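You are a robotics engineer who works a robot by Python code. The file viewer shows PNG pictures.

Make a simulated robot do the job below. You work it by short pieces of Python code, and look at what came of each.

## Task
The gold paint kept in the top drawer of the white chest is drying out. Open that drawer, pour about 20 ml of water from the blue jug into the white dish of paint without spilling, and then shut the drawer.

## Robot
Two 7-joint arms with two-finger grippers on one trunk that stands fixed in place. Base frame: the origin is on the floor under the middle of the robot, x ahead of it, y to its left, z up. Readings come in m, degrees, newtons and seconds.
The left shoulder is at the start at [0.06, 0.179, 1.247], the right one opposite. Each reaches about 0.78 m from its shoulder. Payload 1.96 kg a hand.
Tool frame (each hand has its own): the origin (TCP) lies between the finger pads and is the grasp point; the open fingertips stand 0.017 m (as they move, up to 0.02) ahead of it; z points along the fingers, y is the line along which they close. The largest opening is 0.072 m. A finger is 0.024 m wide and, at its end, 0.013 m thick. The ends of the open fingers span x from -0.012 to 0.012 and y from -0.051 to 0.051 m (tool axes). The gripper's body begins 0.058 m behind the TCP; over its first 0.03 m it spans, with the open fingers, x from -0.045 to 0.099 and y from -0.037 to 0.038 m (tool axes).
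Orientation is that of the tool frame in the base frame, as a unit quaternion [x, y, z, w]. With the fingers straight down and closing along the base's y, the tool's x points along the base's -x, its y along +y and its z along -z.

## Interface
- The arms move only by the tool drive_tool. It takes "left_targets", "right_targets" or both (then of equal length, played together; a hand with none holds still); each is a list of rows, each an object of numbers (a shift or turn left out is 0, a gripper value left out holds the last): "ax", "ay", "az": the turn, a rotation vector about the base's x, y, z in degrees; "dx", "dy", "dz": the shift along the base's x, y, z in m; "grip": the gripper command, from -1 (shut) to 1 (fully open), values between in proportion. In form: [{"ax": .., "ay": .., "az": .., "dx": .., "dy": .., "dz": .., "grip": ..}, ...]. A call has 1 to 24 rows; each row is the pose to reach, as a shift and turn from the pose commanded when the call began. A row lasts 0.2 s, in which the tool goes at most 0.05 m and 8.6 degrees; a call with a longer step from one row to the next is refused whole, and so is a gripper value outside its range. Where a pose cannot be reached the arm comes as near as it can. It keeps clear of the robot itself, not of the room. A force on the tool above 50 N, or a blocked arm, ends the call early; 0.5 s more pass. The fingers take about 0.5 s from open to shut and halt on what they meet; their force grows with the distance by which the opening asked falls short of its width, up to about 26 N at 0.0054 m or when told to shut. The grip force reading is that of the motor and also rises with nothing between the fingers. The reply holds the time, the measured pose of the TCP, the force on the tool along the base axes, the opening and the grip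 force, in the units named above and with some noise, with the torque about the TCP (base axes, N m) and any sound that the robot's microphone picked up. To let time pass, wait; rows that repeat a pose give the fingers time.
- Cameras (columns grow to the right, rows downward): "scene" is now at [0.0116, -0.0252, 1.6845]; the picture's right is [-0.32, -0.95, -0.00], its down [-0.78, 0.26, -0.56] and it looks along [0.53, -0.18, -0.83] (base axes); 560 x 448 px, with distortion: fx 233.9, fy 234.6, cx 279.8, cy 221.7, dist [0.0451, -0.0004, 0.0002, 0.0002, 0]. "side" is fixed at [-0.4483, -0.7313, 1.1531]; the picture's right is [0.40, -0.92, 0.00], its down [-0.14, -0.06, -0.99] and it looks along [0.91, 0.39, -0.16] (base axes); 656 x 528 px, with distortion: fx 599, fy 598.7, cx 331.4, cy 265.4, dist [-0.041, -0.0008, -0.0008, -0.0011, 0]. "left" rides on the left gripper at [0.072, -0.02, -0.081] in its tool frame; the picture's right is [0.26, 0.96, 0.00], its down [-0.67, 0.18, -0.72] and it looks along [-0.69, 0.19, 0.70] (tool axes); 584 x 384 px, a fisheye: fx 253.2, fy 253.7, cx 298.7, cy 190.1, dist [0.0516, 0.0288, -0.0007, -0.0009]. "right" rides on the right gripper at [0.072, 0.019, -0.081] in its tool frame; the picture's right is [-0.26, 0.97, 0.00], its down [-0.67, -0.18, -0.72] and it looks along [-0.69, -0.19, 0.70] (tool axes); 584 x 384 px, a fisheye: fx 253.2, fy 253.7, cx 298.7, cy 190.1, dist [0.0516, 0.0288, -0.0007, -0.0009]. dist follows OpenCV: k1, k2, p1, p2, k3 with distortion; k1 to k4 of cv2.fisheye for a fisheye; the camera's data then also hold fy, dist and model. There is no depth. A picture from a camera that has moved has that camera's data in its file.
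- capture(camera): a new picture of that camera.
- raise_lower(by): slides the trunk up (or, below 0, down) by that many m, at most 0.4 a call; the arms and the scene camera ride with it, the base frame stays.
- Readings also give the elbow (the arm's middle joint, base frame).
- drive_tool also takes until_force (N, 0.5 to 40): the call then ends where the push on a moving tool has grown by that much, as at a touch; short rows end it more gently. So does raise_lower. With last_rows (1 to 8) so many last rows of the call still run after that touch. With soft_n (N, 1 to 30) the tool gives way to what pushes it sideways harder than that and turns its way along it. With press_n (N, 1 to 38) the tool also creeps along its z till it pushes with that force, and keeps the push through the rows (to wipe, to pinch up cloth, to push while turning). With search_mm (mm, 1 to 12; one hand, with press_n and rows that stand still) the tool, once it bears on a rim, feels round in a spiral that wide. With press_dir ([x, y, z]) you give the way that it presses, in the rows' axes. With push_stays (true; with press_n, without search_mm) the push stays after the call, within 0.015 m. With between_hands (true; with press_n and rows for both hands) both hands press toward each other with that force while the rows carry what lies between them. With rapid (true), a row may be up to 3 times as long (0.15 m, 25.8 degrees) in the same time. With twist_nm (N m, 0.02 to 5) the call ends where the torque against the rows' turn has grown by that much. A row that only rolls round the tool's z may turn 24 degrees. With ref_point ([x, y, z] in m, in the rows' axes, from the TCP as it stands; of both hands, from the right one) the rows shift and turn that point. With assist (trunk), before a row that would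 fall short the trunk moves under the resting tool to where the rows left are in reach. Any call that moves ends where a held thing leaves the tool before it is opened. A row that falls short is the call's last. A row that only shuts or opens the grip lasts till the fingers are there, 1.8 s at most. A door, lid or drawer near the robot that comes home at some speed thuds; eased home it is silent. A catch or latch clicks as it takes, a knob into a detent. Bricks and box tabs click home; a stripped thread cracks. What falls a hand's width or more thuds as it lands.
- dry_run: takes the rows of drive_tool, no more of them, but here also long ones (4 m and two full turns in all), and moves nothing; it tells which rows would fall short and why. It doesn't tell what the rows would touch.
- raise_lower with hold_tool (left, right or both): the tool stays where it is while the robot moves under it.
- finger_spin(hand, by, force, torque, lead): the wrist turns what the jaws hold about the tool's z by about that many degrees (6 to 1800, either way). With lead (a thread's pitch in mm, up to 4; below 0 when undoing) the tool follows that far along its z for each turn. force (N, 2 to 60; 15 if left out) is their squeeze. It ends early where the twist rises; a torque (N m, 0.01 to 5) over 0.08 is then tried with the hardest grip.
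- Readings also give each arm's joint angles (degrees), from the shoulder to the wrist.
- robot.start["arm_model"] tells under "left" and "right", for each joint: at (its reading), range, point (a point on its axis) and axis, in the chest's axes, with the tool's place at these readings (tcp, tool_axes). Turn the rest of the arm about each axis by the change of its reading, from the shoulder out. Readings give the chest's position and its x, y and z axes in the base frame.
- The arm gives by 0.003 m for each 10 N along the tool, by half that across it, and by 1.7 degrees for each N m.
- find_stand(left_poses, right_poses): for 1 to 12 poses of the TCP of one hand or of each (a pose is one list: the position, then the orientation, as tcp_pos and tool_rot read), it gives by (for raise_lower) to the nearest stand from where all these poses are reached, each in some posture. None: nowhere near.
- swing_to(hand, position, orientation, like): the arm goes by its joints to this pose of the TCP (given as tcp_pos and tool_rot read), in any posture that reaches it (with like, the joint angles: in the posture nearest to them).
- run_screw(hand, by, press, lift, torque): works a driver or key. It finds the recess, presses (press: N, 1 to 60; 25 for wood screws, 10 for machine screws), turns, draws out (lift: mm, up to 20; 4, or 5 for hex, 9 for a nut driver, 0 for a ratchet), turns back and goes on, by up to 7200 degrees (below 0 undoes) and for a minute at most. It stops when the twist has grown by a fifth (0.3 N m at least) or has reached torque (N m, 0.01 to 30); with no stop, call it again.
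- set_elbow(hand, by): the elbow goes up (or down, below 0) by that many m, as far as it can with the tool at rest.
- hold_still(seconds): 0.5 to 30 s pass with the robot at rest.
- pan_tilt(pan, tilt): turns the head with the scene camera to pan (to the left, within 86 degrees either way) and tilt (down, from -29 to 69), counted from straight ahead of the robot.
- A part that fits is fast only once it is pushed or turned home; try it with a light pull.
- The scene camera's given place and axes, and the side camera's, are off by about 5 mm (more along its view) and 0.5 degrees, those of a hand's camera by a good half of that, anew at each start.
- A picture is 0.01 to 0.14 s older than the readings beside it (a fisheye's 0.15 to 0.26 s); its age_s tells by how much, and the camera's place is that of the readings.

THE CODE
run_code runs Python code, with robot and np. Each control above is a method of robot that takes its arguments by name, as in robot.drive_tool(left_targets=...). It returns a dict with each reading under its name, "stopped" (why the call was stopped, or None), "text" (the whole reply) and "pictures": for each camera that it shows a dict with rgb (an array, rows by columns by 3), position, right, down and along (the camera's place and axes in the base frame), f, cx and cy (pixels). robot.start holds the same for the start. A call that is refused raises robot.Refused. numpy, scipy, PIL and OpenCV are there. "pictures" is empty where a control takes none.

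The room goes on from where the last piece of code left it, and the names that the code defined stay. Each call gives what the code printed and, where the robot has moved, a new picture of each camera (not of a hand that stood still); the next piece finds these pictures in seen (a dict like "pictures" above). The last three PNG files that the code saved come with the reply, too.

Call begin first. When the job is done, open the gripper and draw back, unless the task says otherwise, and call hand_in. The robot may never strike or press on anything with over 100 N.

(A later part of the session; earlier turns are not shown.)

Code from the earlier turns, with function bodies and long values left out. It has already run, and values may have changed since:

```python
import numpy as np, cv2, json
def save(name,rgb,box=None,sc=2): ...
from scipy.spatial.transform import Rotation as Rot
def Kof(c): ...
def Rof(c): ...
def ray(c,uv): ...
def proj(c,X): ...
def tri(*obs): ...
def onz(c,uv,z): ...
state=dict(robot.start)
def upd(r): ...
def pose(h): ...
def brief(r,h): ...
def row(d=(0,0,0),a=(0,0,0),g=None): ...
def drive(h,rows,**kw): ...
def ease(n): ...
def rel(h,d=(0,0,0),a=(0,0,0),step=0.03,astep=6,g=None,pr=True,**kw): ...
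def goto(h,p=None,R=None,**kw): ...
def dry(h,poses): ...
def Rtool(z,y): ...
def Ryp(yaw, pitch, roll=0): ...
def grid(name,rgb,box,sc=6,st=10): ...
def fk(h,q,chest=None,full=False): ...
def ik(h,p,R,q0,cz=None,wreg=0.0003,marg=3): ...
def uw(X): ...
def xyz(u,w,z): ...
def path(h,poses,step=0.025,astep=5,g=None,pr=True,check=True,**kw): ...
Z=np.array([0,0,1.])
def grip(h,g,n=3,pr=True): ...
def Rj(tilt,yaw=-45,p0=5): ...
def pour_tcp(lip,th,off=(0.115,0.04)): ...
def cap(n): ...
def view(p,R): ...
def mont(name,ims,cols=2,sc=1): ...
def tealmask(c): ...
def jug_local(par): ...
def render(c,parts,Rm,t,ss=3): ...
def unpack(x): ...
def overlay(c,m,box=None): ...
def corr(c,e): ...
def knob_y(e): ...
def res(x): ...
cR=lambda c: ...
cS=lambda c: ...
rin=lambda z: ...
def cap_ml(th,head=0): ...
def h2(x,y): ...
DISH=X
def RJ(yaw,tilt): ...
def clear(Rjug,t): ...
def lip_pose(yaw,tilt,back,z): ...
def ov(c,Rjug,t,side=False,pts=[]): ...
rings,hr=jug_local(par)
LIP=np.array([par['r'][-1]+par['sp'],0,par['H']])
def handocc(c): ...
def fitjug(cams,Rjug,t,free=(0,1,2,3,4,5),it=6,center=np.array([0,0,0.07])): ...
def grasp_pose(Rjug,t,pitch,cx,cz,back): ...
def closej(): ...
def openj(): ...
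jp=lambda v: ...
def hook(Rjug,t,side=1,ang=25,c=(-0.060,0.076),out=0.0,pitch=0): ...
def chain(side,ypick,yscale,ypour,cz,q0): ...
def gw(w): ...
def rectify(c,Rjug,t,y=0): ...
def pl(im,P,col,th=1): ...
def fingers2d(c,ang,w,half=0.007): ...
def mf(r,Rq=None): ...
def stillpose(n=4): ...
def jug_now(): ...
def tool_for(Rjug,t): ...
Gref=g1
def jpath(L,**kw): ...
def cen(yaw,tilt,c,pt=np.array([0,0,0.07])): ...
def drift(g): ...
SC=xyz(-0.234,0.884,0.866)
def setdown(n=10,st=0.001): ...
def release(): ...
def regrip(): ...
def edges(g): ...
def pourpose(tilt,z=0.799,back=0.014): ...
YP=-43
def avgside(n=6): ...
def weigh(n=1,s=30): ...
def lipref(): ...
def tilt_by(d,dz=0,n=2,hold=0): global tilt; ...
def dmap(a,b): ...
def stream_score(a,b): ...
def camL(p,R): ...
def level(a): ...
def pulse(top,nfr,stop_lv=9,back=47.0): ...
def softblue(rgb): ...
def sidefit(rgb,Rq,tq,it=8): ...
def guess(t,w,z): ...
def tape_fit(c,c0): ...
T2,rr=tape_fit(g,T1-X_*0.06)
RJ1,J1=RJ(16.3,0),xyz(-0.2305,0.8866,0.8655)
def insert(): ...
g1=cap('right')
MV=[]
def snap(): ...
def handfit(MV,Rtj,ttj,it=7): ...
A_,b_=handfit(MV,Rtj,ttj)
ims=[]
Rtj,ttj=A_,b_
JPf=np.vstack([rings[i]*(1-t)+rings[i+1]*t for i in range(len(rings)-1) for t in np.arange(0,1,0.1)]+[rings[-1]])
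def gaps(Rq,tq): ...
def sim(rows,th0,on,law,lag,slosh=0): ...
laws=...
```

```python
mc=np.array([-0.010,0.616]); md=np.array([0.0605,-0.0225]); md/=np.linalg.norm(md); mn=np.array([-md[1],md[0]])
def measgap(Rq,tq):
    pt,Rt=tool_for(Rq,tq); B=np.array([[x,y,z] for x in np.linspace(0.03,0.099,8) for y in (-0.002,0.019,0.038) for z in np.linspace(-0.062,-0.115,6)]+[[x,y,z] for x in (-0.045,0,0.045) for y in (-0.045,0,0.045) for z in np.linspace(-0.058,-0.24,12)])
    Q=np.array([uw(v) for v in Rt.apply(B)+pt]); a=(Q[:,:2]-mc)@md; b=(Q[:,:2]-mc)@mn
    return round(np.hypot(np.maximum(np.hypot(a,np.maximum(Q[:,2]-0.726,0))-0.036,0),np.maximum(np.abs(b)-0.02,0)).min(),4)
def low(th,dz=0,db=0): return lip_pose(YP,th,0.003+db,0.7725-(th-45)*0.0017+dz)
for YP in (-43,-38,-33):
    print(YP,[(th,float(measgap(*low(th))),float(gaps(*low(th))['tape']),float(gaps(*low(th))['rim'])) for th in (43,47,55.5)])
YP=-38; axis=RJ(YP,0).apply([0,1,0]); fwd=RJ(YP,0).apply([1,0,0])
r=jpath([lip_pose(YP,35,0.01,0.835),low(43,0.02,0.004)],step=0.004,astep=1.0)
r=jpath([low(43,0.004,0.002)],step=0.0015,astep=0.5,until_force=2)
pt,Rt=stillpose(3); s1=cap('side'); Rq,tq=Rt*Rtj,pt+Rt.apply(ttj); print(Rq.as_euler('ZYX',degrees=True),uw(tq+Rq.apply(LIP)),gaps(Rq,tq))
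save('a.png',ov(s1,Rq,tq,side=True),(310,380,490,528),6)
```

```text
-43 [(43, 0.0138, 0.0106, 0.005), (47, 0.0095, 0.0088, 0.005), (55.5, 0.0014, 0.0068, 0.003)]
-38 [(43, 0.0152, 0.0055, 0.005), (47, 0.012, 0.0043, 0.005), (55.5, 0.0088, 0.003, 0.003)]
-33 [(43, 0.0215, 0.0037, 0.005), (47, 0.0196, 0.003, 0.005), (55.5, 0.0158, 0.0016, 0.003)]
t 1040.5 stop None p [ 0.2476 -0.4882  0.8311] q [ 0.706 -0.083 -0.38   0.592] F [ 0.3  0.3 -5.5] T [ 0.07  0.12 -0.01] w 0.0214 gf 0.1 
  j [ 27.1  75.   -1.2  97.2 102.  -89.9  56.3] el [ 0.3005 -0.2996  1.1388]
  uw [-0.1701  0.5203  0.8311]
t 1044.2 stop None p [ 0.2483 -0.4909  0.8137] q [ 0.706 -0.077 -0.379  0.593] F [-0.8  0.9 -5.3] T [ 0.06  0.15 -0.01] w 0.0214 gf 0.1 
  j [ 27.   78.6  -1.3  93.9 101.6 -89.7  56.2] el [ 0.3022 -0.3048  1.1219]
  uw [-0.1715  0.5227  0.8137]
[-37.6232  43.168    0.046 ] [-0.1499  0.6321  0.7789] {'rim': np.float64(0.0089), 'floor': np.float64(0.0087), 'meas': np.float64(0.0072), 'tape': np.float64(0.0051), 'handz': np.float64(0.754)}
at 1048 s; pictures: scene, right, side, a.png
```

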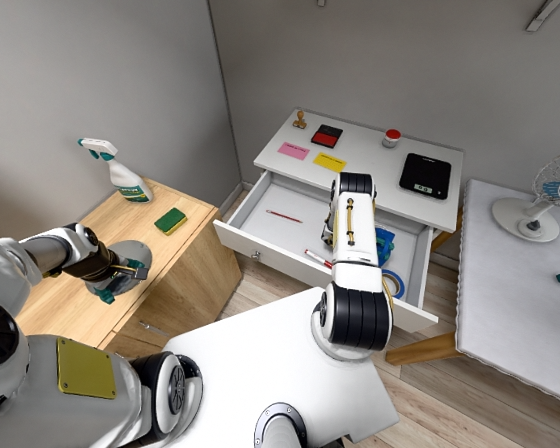

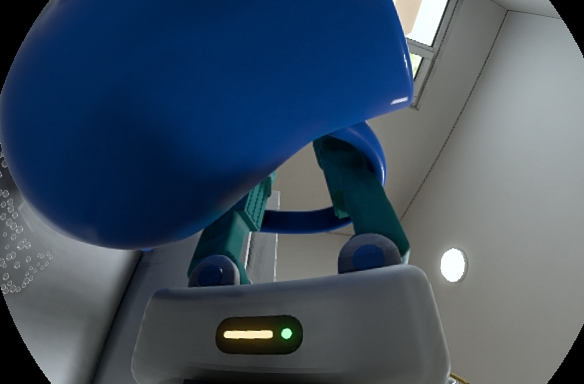

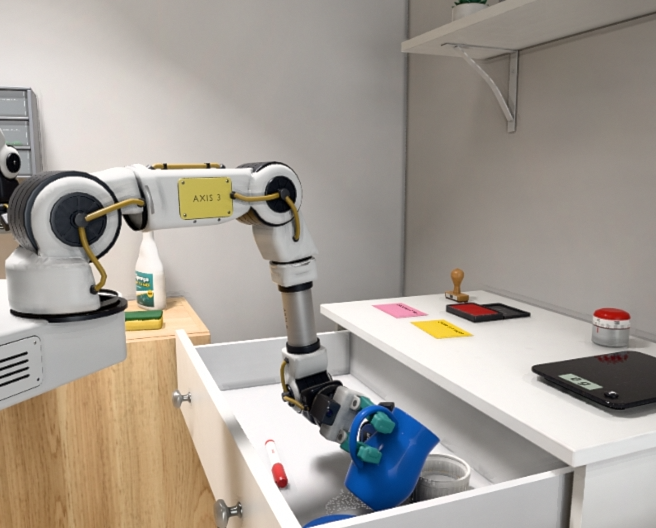

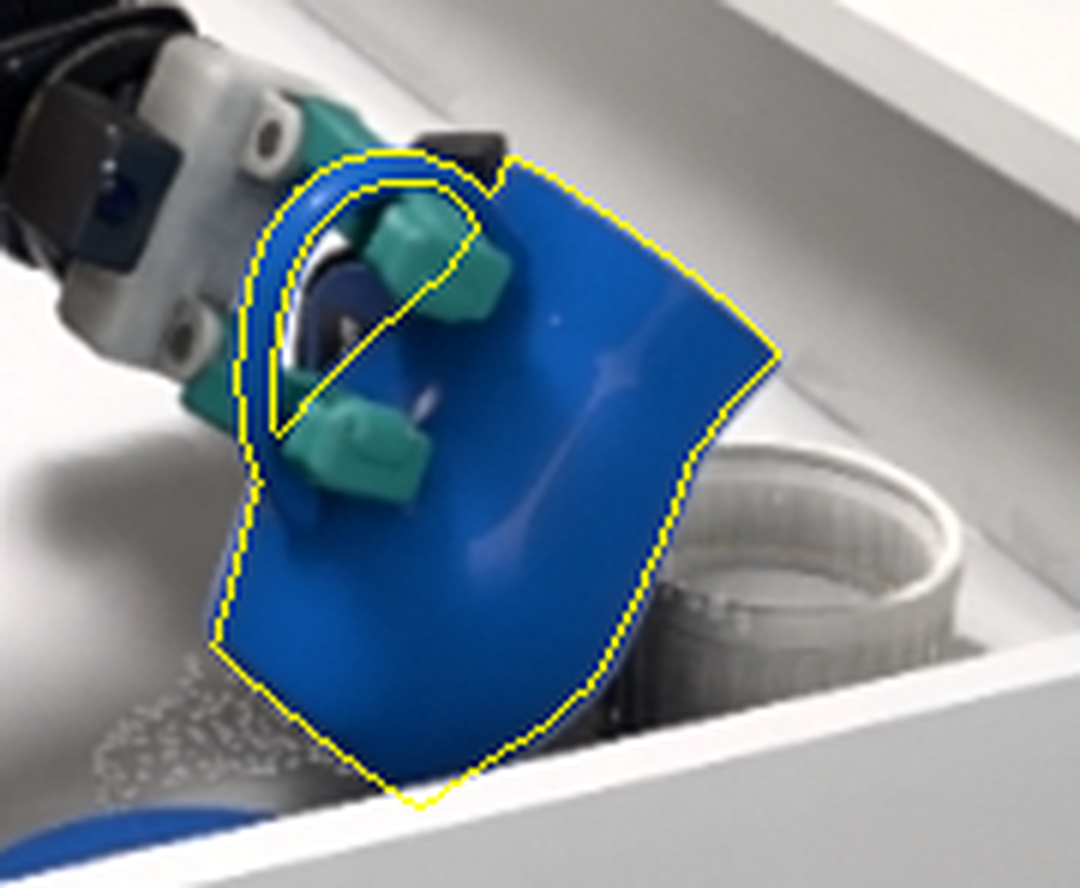

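```python
import inspect
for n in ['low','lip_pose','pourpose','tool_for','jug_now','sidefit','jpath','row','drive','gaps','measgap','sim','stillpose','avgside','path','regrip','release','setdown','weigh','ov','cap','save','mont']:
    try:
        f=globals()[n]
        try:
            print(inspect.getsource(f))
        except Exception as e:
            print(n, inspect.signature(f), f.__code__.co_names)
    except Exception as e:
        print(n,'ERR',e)
print(LIP,ttj)
print(brief() if 'brief' in globals() else None)
```

```text
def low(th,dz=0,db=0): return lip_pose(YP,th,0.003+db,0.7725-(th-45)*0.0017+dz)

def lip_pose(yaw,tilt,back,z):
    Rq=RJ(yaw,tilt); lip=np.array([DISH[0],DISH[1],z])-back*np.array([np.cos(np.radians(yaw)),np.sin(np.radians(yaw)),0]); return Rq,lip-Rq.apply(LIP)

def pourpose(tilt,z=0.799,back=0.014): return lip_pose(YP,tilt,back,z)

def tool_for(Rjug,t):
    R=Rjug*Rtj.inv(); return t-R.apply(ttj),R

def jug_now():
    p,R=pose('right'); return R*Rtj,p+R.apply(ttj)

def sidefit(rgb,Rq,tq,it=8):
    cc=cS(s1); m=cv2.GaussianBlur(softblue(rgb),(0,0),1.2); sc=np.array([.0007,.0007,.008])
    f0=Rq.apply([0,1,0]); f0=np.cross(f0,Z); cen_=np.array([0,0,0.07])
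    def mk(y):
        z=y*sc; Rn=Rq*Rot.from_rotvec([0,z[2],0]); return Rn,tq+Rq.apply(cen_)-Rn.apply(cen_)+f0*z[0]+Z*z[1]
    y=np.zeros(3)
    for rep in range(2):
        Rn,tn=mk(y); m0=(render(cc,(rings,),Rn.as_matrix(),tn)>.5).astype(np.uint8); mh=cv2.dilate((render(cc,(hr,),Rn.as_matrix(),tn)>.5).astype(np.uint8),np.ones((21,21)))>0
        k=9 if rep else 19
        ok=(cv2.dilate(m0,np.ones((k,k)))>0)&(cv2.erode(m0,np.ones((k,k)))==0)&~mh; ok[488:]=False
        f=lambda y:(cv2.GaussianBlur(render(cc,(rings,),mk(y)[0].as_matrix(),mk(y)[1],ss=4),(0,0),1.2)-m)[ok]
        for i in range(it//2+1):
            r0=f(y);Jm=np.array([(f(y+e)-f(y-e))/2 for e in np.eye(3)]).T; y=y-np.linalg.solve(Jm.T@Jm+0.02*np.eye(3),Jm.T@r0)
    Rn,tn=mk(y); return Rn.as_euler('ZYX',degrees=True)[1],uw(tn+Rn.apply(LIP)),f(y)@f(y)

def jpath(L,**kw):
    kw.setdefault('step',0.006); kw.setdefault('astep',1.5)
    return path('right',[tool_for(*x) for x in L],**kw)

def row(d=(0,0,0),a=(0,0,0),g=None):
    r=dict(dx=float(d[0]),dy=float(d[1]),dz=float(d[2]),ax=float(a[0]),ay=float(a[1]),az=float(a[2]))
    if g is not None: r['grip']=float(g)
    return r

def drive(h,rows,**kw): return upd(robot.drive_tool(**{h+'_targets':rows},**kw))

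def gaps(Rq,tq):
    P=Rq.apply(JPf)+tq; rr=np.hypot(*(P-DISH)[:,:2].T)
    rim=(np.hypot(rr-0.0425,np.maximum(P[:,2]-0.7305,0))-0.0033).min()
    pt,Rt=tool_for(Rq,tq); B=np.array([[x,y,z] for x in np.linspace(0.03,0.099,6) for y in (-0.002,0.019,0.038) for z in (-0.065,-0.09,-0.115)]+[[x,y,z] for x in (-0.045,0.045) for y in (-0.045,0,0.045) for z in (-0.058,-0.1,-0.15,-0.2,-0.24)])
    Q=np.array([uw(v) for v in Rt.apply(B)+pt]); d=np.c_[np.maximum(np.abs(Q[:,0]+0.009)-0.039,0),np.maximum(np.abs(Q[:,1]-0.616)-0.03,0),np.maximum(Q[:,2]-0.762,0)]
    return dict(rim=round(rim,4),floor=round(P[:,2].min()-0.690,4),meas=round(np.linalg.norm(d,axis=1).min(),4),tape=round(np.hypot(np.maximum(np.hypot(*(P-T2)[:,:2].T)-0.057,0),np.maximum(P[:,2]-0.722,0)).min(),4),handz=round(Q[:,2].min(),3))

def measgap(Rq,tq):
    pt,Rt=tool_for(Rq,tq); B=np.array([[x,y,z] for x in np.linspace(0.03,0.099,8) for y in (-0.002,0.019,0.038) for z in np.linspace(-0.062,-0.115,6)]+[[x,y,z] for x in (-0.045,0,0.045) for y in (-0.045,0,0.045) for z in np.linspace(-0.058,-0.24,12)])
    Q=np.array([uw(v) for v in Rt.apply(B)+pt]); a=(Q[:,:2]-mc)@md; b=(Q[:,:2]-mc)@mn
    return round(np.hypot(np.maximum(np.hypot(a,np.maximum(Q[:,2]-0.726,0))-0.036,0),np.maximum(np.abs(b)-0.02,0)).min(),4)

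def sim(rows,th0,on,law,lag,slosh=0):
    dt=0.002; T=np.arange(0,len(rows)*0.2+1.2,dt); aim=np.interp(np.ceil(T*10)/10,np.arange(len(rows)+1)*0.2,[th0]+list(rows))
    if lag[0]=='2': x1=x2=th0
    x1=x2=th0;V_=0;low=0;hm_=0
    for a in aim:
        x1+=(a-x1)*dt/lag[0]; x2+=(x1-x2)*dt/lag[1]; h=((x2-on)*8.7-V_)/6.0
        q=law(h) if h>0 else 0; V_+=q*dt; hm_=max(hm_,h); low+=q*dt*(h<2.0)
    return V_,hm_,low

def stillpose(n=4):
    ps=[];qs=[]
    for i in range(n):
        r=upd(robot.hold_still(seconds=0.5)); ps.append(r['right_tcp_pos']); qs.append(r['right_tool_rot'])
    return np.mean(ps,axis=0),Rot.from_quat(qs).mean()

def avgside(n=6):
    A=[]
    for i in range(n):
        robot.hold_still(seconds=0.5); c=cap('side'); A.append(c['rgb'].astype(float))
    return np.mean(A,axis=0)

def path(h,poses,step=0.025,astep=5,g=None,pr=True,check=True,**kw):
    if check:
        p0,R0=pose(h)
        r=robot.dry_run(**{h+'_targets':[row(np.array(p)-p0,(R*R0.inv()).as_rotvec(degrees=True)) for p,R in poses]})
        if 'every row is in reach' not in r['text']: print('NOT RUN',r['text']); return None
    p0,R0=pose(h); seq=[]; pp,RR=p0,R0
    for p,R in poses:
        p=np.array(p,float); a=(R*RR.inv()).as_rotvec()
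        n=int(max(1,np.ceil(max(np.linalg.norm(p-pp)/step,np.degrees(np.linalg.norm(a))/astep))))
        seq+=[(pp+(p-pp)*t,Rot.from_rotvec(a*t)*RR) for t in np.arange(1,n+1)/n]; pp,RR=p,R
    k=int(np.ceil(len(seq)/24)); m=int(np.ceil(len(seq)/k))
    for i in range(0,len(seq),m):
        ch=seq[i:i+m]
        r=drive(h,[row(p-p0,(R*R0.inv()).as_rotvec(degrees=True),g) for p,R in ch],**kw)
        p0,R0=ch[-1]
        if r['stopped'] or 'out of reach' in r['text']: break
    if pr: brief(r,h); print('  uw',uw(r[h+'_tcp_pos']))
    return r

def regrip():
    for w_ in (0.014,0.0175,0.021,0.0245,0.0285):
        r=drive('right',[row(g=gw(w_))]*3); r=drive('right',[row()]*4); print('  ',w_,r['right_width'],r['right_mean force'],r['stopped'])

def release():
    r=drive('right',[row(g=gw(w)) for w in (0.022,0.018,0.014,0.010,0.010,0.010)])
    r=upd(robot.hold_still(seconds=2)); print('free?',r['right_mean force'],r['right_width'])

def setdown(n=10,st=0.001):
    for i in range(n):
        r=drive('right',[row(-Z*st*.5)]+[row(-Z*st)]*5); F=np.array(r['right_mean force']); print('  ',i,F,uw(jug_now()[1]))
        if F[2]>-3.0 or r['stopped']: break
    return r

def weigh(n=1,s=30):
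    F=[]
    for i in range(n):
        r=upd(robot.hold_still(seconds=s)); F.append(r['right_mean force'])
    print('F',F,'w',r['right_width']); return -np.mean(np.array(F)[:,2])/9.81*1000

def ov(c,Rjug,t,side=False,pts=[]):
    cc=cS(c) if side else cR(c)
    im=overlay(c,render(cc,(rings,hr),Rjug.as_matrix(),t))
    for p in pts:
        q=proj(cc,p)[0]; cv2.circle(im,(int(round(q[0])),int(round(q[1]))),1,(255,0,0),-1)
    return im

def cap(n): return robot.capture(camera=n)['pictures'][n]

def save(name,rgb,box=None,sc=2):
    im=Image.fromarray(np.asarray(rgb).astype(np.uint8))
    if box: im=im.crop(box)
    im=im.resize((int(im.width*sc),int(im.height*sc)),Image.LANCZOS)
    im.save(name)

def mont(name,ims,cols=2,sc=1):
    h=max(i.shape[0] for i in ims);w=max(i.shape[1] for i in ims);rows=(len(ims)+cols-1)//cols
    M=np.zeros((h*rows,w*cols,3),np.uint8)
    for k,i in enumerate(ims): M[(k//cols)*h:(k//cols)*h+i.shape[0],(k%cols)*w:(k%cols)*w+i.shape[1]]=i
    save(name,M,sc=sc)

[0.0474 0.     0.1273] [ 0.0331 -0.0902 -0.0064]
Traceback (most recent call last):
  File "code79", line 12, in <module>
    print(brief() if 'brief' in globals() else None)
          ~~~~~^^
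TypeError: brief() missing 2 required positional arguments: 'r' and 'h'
at 1048 s; pictures: none, as the robot has not moved
```

```python
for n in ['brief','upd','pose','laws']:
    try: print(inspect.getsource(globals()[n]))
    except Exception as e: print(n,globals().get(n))
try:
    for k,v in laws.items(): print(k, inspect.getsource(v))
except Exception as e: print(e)
cs=cap('side'); cr=cap('right'); cc_=cap('scene')
Rq,tq=jug_now()
print(Rq.as_euler('ZYX',degrees=True),uw(tq+Rq.apply(LIP)))
print(sidefit(cs['rgb'],Rq,tq))
print(gaps(Rq,tq))
save('a.png',ov(cs,Rq,tq,True,[DISH]),sc=2)
save('b.png',cr['rgb'],sc=2)
save('c.png',cc_['rgb'],sc=2)
```

```text
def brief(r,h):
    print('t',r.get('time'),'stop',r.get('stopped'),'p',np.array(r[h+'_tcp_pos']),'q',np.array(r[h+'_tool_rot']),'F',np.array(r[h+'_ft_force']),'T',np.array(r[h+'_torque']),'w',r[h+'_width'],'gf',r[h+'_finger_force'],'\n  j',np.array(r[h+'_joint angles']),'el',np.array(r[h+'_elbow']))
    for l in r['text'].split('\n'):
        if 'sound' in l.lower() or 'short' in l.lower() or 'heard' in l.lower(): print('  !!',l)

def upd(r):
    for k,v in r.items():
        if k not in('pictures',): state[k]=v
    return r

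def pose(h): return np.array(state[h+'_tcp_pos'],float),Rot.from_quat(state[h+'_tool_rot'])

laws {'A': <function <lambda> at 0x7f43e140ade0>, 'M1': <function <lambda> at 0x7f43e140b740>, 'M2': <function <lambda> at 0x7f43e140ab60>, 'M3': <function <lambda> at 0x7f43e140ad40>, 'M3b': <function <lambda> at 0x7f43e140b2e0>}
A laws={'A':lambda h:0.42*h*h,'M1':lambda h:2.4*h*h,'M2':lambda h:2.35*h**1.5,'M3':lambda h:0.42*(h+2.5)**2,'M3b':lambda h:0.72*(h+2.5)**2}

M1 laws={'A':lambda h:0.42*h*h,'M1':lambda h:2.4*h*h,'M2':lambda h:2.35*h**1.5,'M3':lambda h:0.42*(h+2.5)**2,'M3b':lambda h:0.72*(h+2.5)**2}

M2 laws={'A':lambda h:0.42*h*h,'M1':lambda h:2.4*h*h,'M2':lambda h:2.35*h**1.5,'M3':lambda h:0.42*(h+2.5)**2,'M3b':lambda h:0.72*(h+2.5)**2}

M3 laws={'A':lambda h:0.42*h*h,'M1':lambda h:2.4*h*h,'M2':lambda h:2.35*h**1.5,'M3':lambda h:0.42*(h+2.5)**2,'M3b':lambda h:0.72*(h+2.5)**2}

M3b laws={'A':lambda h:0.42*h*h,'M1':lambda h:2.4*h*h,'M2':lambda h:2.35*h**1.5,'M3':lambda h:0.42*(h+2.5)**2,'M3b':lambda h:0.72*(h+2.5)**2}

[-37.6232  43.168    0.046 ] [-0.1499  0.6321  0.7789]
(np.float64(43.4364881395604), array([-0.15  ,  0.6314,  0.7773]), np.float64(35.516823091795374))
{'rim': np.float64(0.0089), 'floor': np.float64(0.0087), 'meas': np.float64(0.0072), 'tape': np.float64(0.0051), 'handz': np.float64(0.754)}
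at 1051 s; pictures: a.png, b.png, c.png
```

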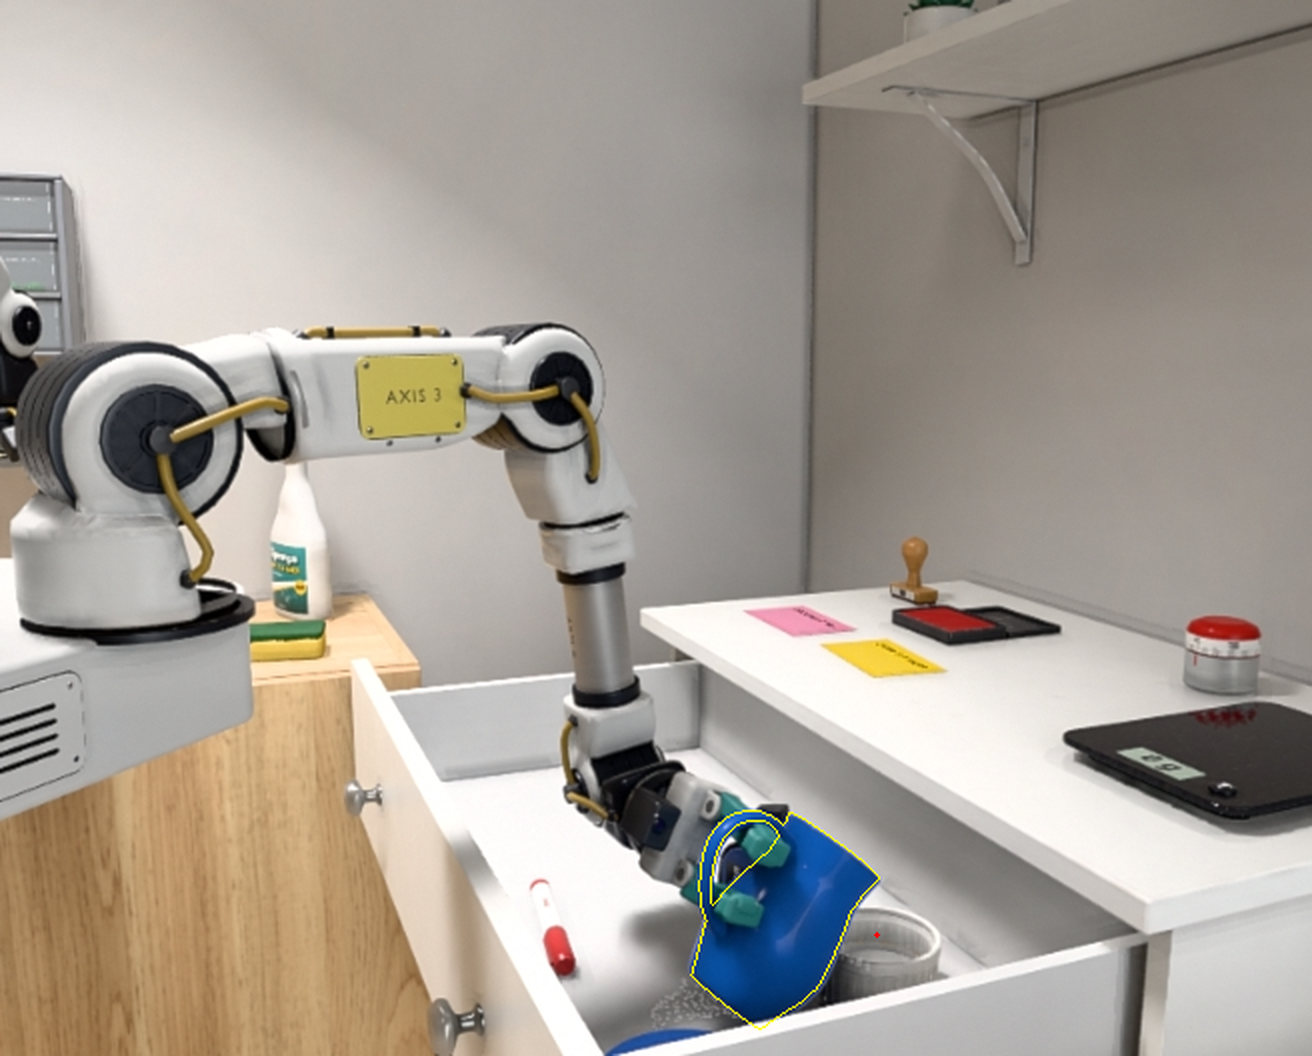

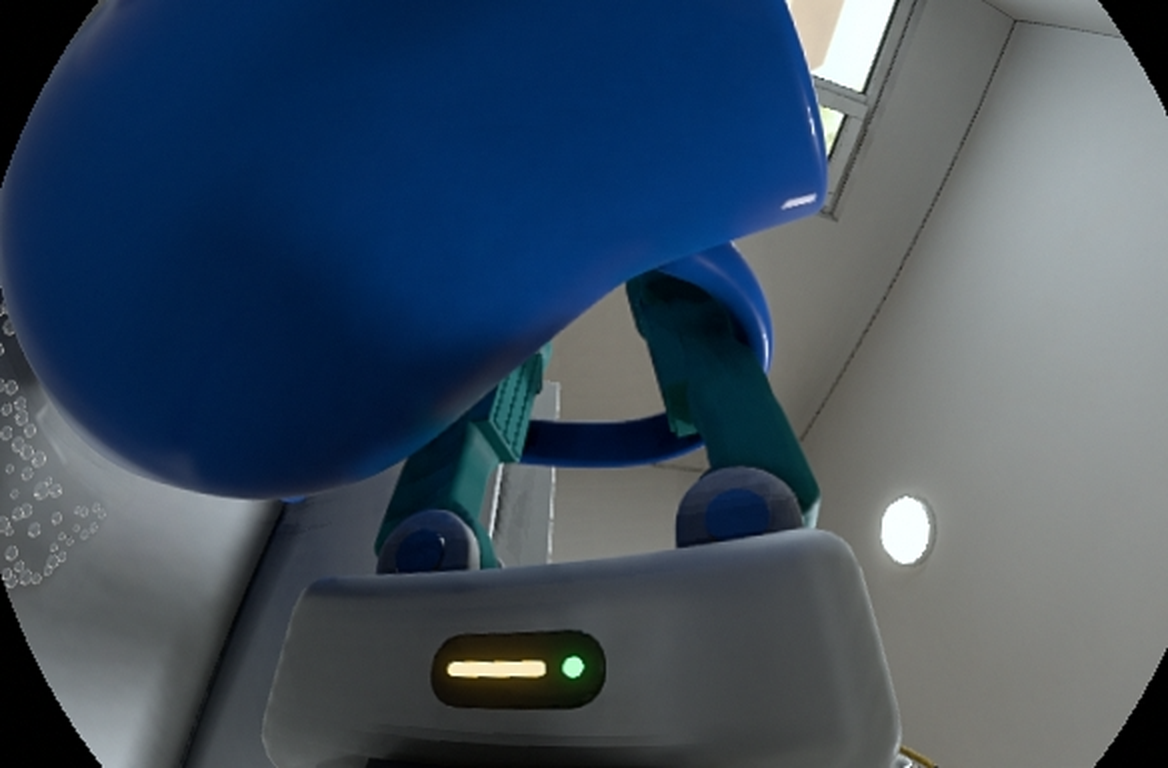

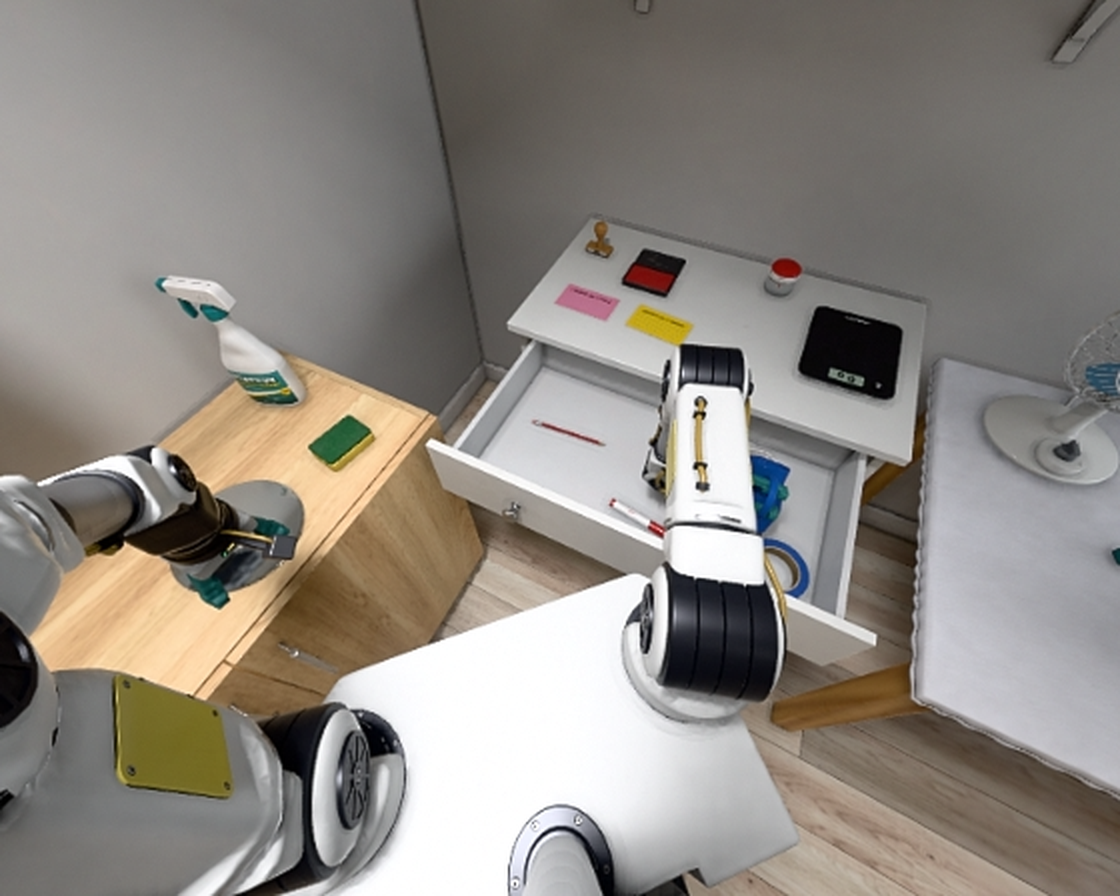

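```python
for th in (43,45,47,49,51,53,55.5,57):
    Rq_,tq_=low(th); print(th,uw(tq_+Rq_.apply(LIP)),{k:float(v) for k,v in gaps(Rq_,tq_).items()},measgap(Rq_,tq_), uw(tool_for(Rq_,tq_)[0]))
for rows in ([55.5,55.5,47,43],[55.5,55.5,55.5,47,43],[55.5,56.5,48,43],[55,55,55,46.5,43],[55.5,57,48.5,43]):
    print(rows)
    for lag in ((0.12,0.1),(0.2,0.03),(0.05,0.05)):
        print('  ',lag,{k:tuple(np.round(sim(rows,47,49.4,l,lag),1).tolist()) for k,l in laws.items()})
p0,R0=pose('right')
print(robot.dry_run(right_targets=[row(p-p0,(R*R0.inv()).as_rotvec(degrees=True)) for p,R in [tool_for(*low(t)) for t in (47,55.5,57,47,43)]])['text'])
```

```text
43 [-0.1493  0.6348  0.7759] {'rim': 0.005, 'floor': 0.0055, 'meas': 0.0041, 'tape': 0.0055, 'handz': 0.751} 0.0152 [-0.1703  0.5249  0.8106]
45 [-0.1493  0.6348  0.7725] {'rim': 0.005, 'floor': 0.0056, 'meas': 0.0015, 'tape': 0.0048, 'handz': 0.751} 0.0135 [-0.1702  0.5262  0.8111]
47 [-0.1493  0.6348  0.7691] {'rim': 0.005, 'floor': 0.0059, 'meas': 0.0, 'tape': 0.0043, 'handz': 0.75} 0.012 [-0.17    0.5276  0.8115]
49 [-0.1493  0.6348  0.7657] {'rim': 0.0048, 'floor': 0.0062, 'meas': 0.0, 'tape': 0.0036, 'handz': 0.75} 0.0107 [-0.1698  0.5292  0.8119]
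51 [-0.1493  0.6348  0.7623] {'rim': 0.0044, 'floor': 0.0066, 'meas': 0.0, 'tape': 0.0034, 'handz': 0.75} 0.0097 [-0.1696  0.5308  0.8122]
53 [-0.1493  0.6348  0.7589] {'rim': 0.0038, 'floor': 0.0071, 'meas': 0.0, 'tape': 0.0028, 'handz': 0.75} 0.0091 [-0.1694  0.5326  0.8125]
55.5 [-0.1493  0.6348  0.7546] {'rim': 0.003, 'floor': 0.0079, 'meas': 0.0, 'tape': 0.003, 'handz': 0.75} 0.0088 [-0.1691  0.535   0.8127]
57 [-0.1493  0.6348  0.7521] {'rim': 0.0024, 'floor': 0.0084, 'meas': 0.0, 'tape': 0.0023, 'handz': 0.748} 0.0088 [-0.1689  0.5366  0.8128]
[55.5, 55.5, 47, 43]
   (0.12, 0.1) {'A': (4.3, 6.5, 0.1), 'M1': (15.5, 5.3, 0.4), 'M2': (9.2, 6.0, 0.3), 'M3': (8.9, 6.1, 0.6), 'M3b': (13.3, 5.6, 1.0)}
   (0.2, 0.03) {'A': (3.6, 6.1, 0.1), 'M1': (13.5, 5.0, 0.4), 'M2': (8.1, 5.6, 0.3), 'M3': (7.9, 5.6, 0.6), 'M3b': (12.0, 5.2, 1.1)}
   (0.05, 0.05) {'A': (7.0, 7.9, 0.0), 'M1': (23.3, 6.3, 0.3), 'M2': (13.2, 7.3, 0.2), 'M3': (12.2, 7.4, 0.4), 'M3b': (18.1, 6.9, 0.6)}
[55.5, 55.5, 55.5, 47, 43]
   (0.12, 0.1) {'A': (8.7, 7.3, 0.1), 'M1': (25.8, 5.4, 0.3), 'M2': (16.2, 6.5, 0.3), 'M3': (15.2, 6.6, 0.6), 'M3b': (21.9, 5.9, 1.0)}
   (0.2, 0.03) {'A': (7.7, 7.0, 0.1), 'M1': (23.4, 5.0, 0.4), 'M2': (14.8, 6.1, 0.3), 'M3': (14.0, 6.2, 0.6), 'M3b': (20.2, 5.5, 1.0)}
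   (0.05, 0.05) {'A': (11.4, 7.9, 0.0), 'M1': (31.4, 6.3, 0.2), 'M2': (19.9, 7.3, 0.2), 'M3': (18.4, 7.4, 0.4), 'M3b': (26.1, 6.9, 0.8)}
[55.5, 56.5, 48, 43]
   (0.12, 0.1) {'A': (5.4, 7.1, 0.1), 'M1': (18.6, 5.8, 0.4), 'M2': (11.0, 6.6, 0.3), 'M3': (10.4, 6.7, 0.6), 'M3b': (15.5, 6.2, 1.0)}
   (0.2, 0.03) {'A': (4.6, 6.7, 0.1), 'M1': (16.3, 5.5, 0.4), 'M2': (9.7, 6.2, 0.3), 'M3': (9.4, 6.3, 0.6), 'M3b': (14.0, 5.8, 1.1)}
   (0.05, 0.05) {'A': (8.4, 8.9, 0.0), 'M1': (27.0, 6.6, 0.2), 'M2': (15.2, 8.0, 0.2), 'M3': (14.0, 8.2, 0.4), 'M3b': (20.7, 7.4, 0.6)}
[55, 55, 55, 46.5, 43]
   (0.12, 0.1) {'A': (7.3, 6.8, 0.1), 'M1': (22.4, 5.0, 0.4), 'M2': (14.2, 6.0, 0.3), 'M3': (13.4, 6.1, 0.6), 'M3b': (19.4, 5.4, 1.0)}
   (0.2, 0.03) {'A': (6.4, 6.5, 0.1), 'M1': (20.3, 4.7, 0.4), 'M2': (12.9, 5.6, 0.3), 'M3': (12.3, 5.7, 0.6), 'M3b': (17.9, 5.0, 1.1)}
   (0.05, 0.05) {'A': (9.7, 7.3, 0.0), 'M1': (27.7, 5.9, 0.3), 'M2': (17.5, 6.8, 0.2), 'M3': (16.3, 6.8, 0.4), 'M3b': (23.3, 6.3, 0.7)}
[55.5, 57, 48.5, 43]
   (0.12, 0.1) {'A': (6.0, 7.5, 0.1), 'M1': (20.3, 6.0, 0.4), 'M2': (11.9, 6.9, 0.3), 'M3': (11.2, 7.0, 0.5), 'M3b': (16.7, 6.5, 1.0)}
   (0.2, 0.03) {'A': (5.2, 7.0, 0.1), 'M1': (17.9, 5.7, 0.4), 'M2': (10.6, 6.5, 0.3), 'M3': (10.1, 6.6, 0.6), 'M3b': (15.1, 6.1, 1.1)}
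   (0.05, 0.05) {'A': (9.2, 9.4, 0.0), 'M1': (29.0, 6.8, 0.2), 'M2': (16.3, 8.5, 0.2), 'M3': (15.0, 8.7, 0.4), 'M3b': (22.0, 7.8, 0.6)}
every row is in reach
at 1053 s; pictures: scene, side
```

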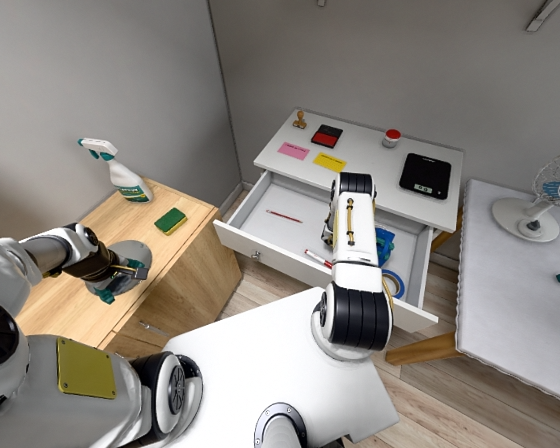

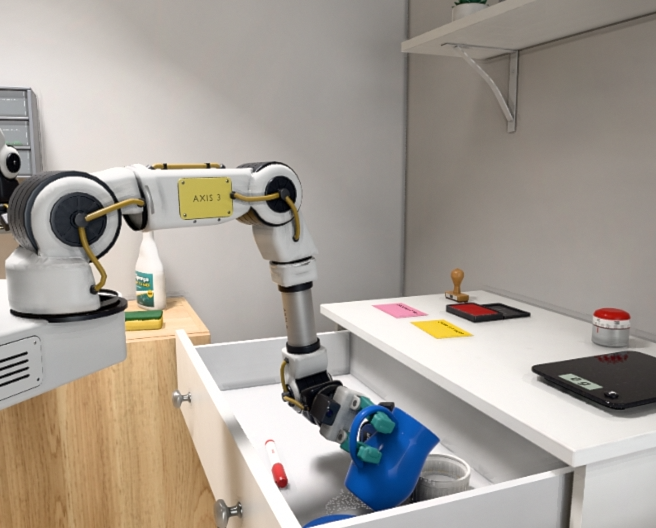

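```python
r=upd(robot.hold_still(seconds=2)); print(r['right_mean force'])
r=jpath([low(46.7,0.002,0.001)],step=0.001,astep=0.4)
r=upd(robot.hold_still(seconds=2)); print(r['right_mean force'],r['right_width'])
p0,R0=stillpose(3); Rq=R0*Rtj; tq=p0+R0.apply(ttj)
cs=cap('side')
print(Rq.as_euler('ZYX',degrees=True),uw(tq+Rq.apply(LIP)))
print(sidefit(cs['rgb'],Rq,tq))
save('a.png',cs['rgb'],box=(300,380,520,528),sc=5)
side_before=cs['rgb'].copy()
```

```text
[-0.08, -0.07, -5.31]
t 1060.4 stop None p [ 0.2521 -0.492   0.8142] q [ 0.706 -0.057 -0.397  0.584] F [ 0.   0.3 -5.1] T [ 0.06  0.16 -0.03] w 0.0214 gf 0.1 
  j [ 27.1  79.1  -1.2  92.6 101.7 -90.3  52.1] el [ 0.299  -0.2993  1.1235]
  uw [-0.1696  0.5262  0.8142]
[0.2, 0.01, -5.32] 0.0214
[-37.9049  46.4064  -0.3593] [-0.1481  0.6333  0.7722]
(np.float64(46.93370679539327), array([-0.1481,  0.6334,  0.77  ]), np.float64(44.410398108934565))
at 1067 s; pictures: scene, right, side, a.png
```

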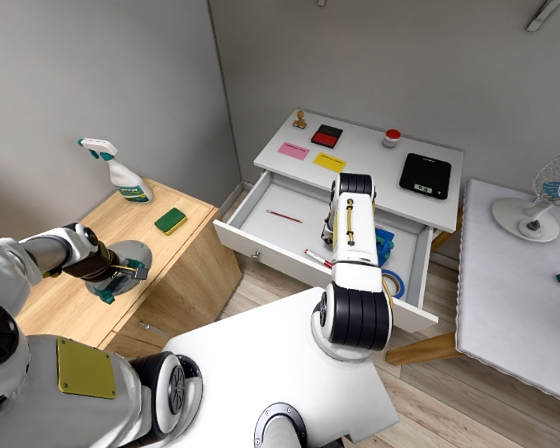

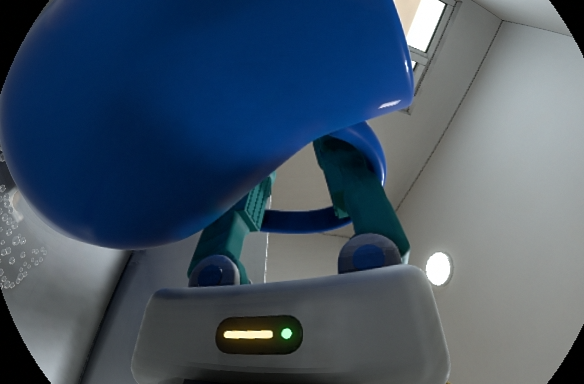

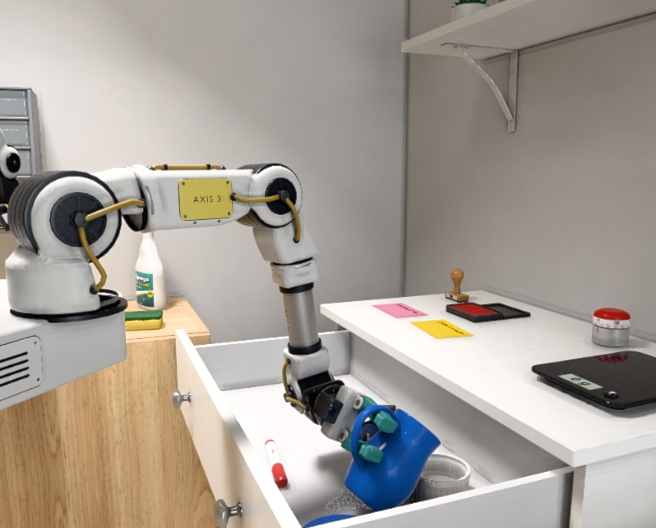

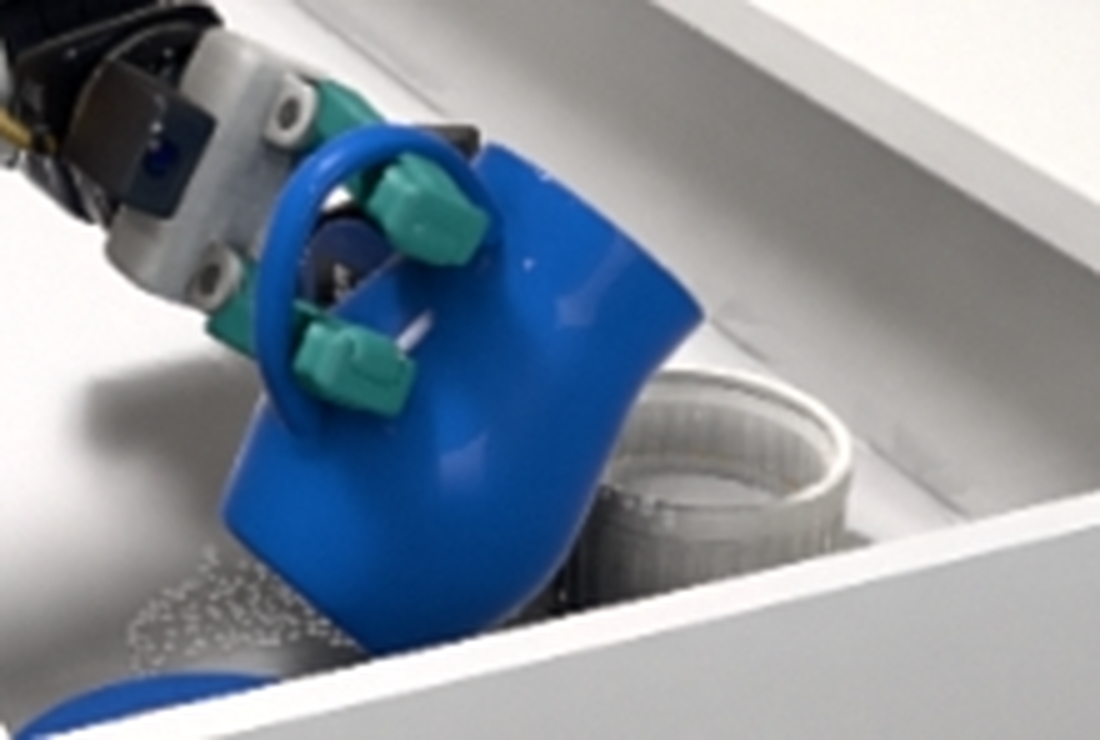

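```python
def pulse(th0,ths,dz=0.002,db=0.001):
    p0,R0=tool_for(*low(th0,dz,db))
    rows=[row(p-p0,(R*R0.inv()).as_rotvec(degrees=True)) for p,R in [tool_for(*low(t,dz,db)) for t in ths]]
    t0=state['time']
    r=drive('right',rows); brief(r,'right'); print('dt',r['time']-t0)
    if r['stopped']:
        jpath([low(42,0.006,0.003)],step=0.02,astep=8,check=False)
    return r
r=pulse(46.7,[55.2,55.3,46.8,42.7])
print(r['text'])
for k,v in r['pictures'].items(): print(k,v.get('age_s'))
ims=[r['pictures']['side']['rgb']] if 'side' in r['pictures'] else []
r2=upd(robot.hold_still(seconds=2)); print(r2['right_mean force'],r2['right_width'])
cs=cap('side'); side_after=cs['rgb'].copy()
Rq,tq=jug_now(); print(Rq.as_euler('ZYX',degrees=True)); print(sidefit(cs['rgb'],Rq,tq))
mont('a.png',[i[400:528,310:500] for i in [side_before]+ims+[side_after]],cols=2,sc=4)
```

```text
t 1070.0 stop None p [ 0.2491 -0.4912  0.8125] q [ 0.705 -0.081 -0.379  0.594] F [-0.5 -0.3 -5.7] T [0.04 0.14 0.  ] w 0.0214 gf 0.0 
  j [ 26.9  79.2  -1.4  93.2 102.  -89.9  56.5] el [ 0.3017 -0.3028  1.1184]
dt 4.2999999999999545
time: 1070.0
left_tcp_pos: [0.3302, 0.2709, 0.9847]
left_tool_rot: [-0.383, 0.923, 0.015, 0.042]
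left_ft_force: [0.3, -0.6, 0.6]
left_torque: [0.01, 0.02, 0.01]
left_width: 0.0721
left_finger_force: 0.0
left_joint angles: [-7.3, -2.1, -24.8, 137.9, -4.7, 39.4, 31.1]
left_elbow: [0.0836, 0.1913, 1.3725]
right_tcp_pos: [0.2491, -0.4912, 0.8125]
right_tool_rot: [0.705, -0.081, -0.379, 0.594]
right_ft_force: [-0.5, -0.3, -5.7]
right_torque: [0.04, 0.14, 0.0]
right_width: 0.0214
right_finger_force: 0.0
right_joint angles: [26.9, 79.2, -1.4, 93.2, 102.0, -89.9, 56.5]
right_elbow: [0.3017, -0.3028, 1.1184]
right joints allow a turn about the tool's z of: [120.0, -230.0]
trunk travel left (down, up): [-0.648, 0.342]
chest position: [0.0007, -0.0012, 1.1038]
chest axes: [[1.0, 0.0, -0.0016], [0.0, 1.0, 0.0011], [0.0016, -0.0011, 1.0]]
head pan, tilt: [-18.6, 55.8]
[0.14, 0.0, -5.09] 0.0214
[-38.0243  42.7967  -0.1183]
(np.float64(43.065048158451546), array([-0.1503,  0.6318,  0.7767]), np.float64(35.95900436376876))
at 1073 s; pictures: scene, right, side, a.png
```

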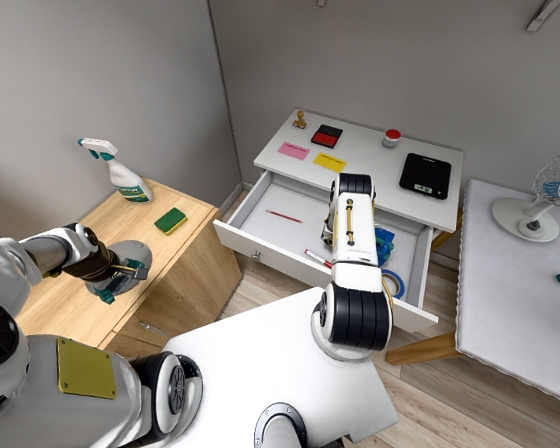

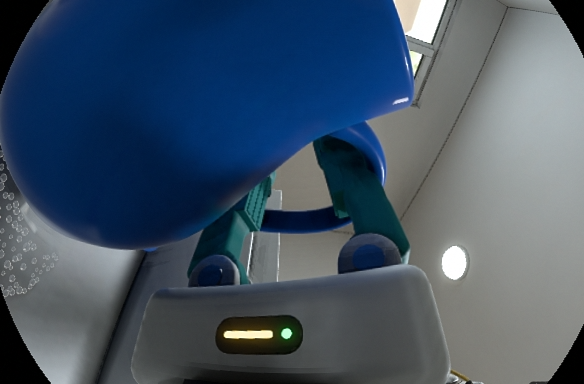

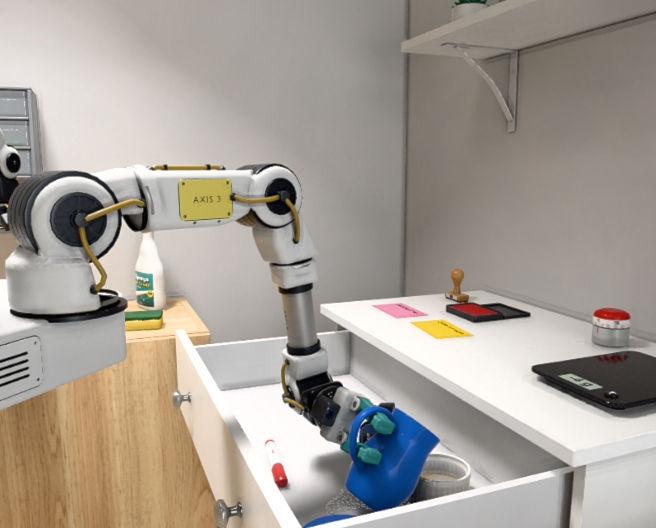

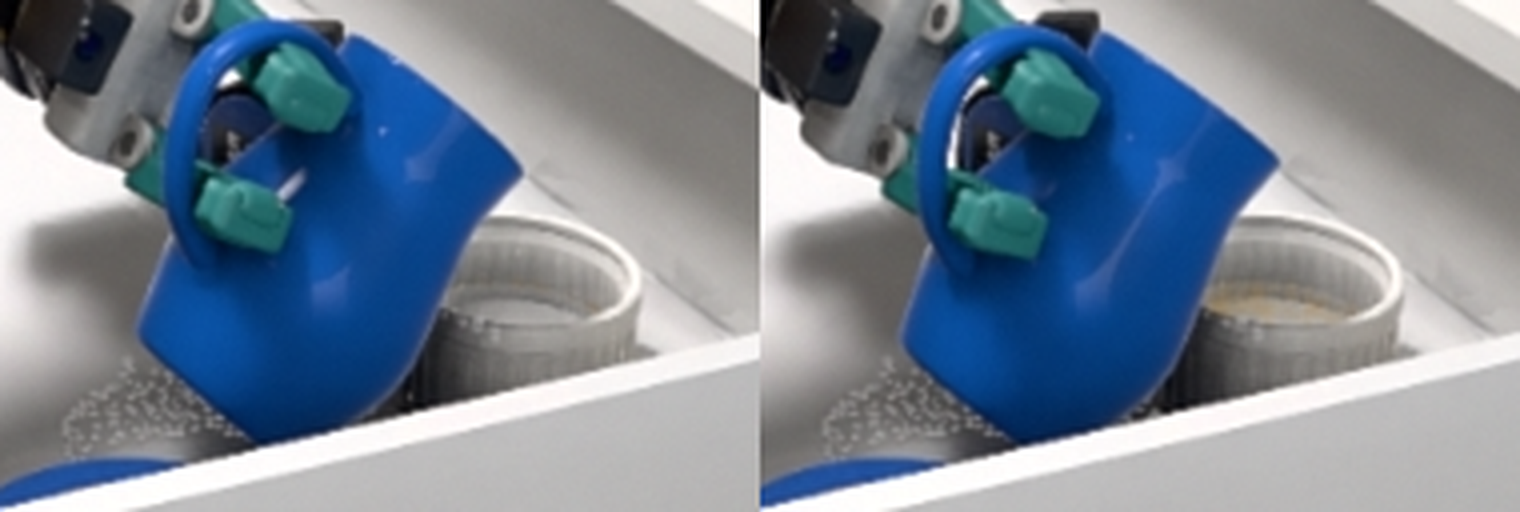

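```python
r=jpath([low(42,0.02,0.002),pourpose(40,0.835,0.008),pourpose(28,0.87),pourpose(15,0.92,0.02),pourpose(4,0.99,0.025)])
cs=cap('side'); save('a.png',cs['rgb'],box=(310,420,500,528),sc=7)
Rq,tq=jug_now(); print(Rq.as_euler('ZYX',degrees=True),uw(tq))
```

```text
t 1083.9 stop None p [ 0.237  -0.4784  0.9477] q [ 0.645 -0.309 -0.156  0.682] F [-0.1 -0.3 -5.1] T [0.11 0.26 0.  ] w 0.0214 gf 0.0 
  j [ 23.5  49.8  -4.2 117.8 103.  -88.2  90. ] el [ 0.2669 -0.2712  1.2509]
  uw [-0.1707  0.5059  0.9477]
[-37.8819   4.0935   0.1577] [-0.1566  0.5568  0.8672]
at 1085 s; pictures: scene, right, side, a.png
```

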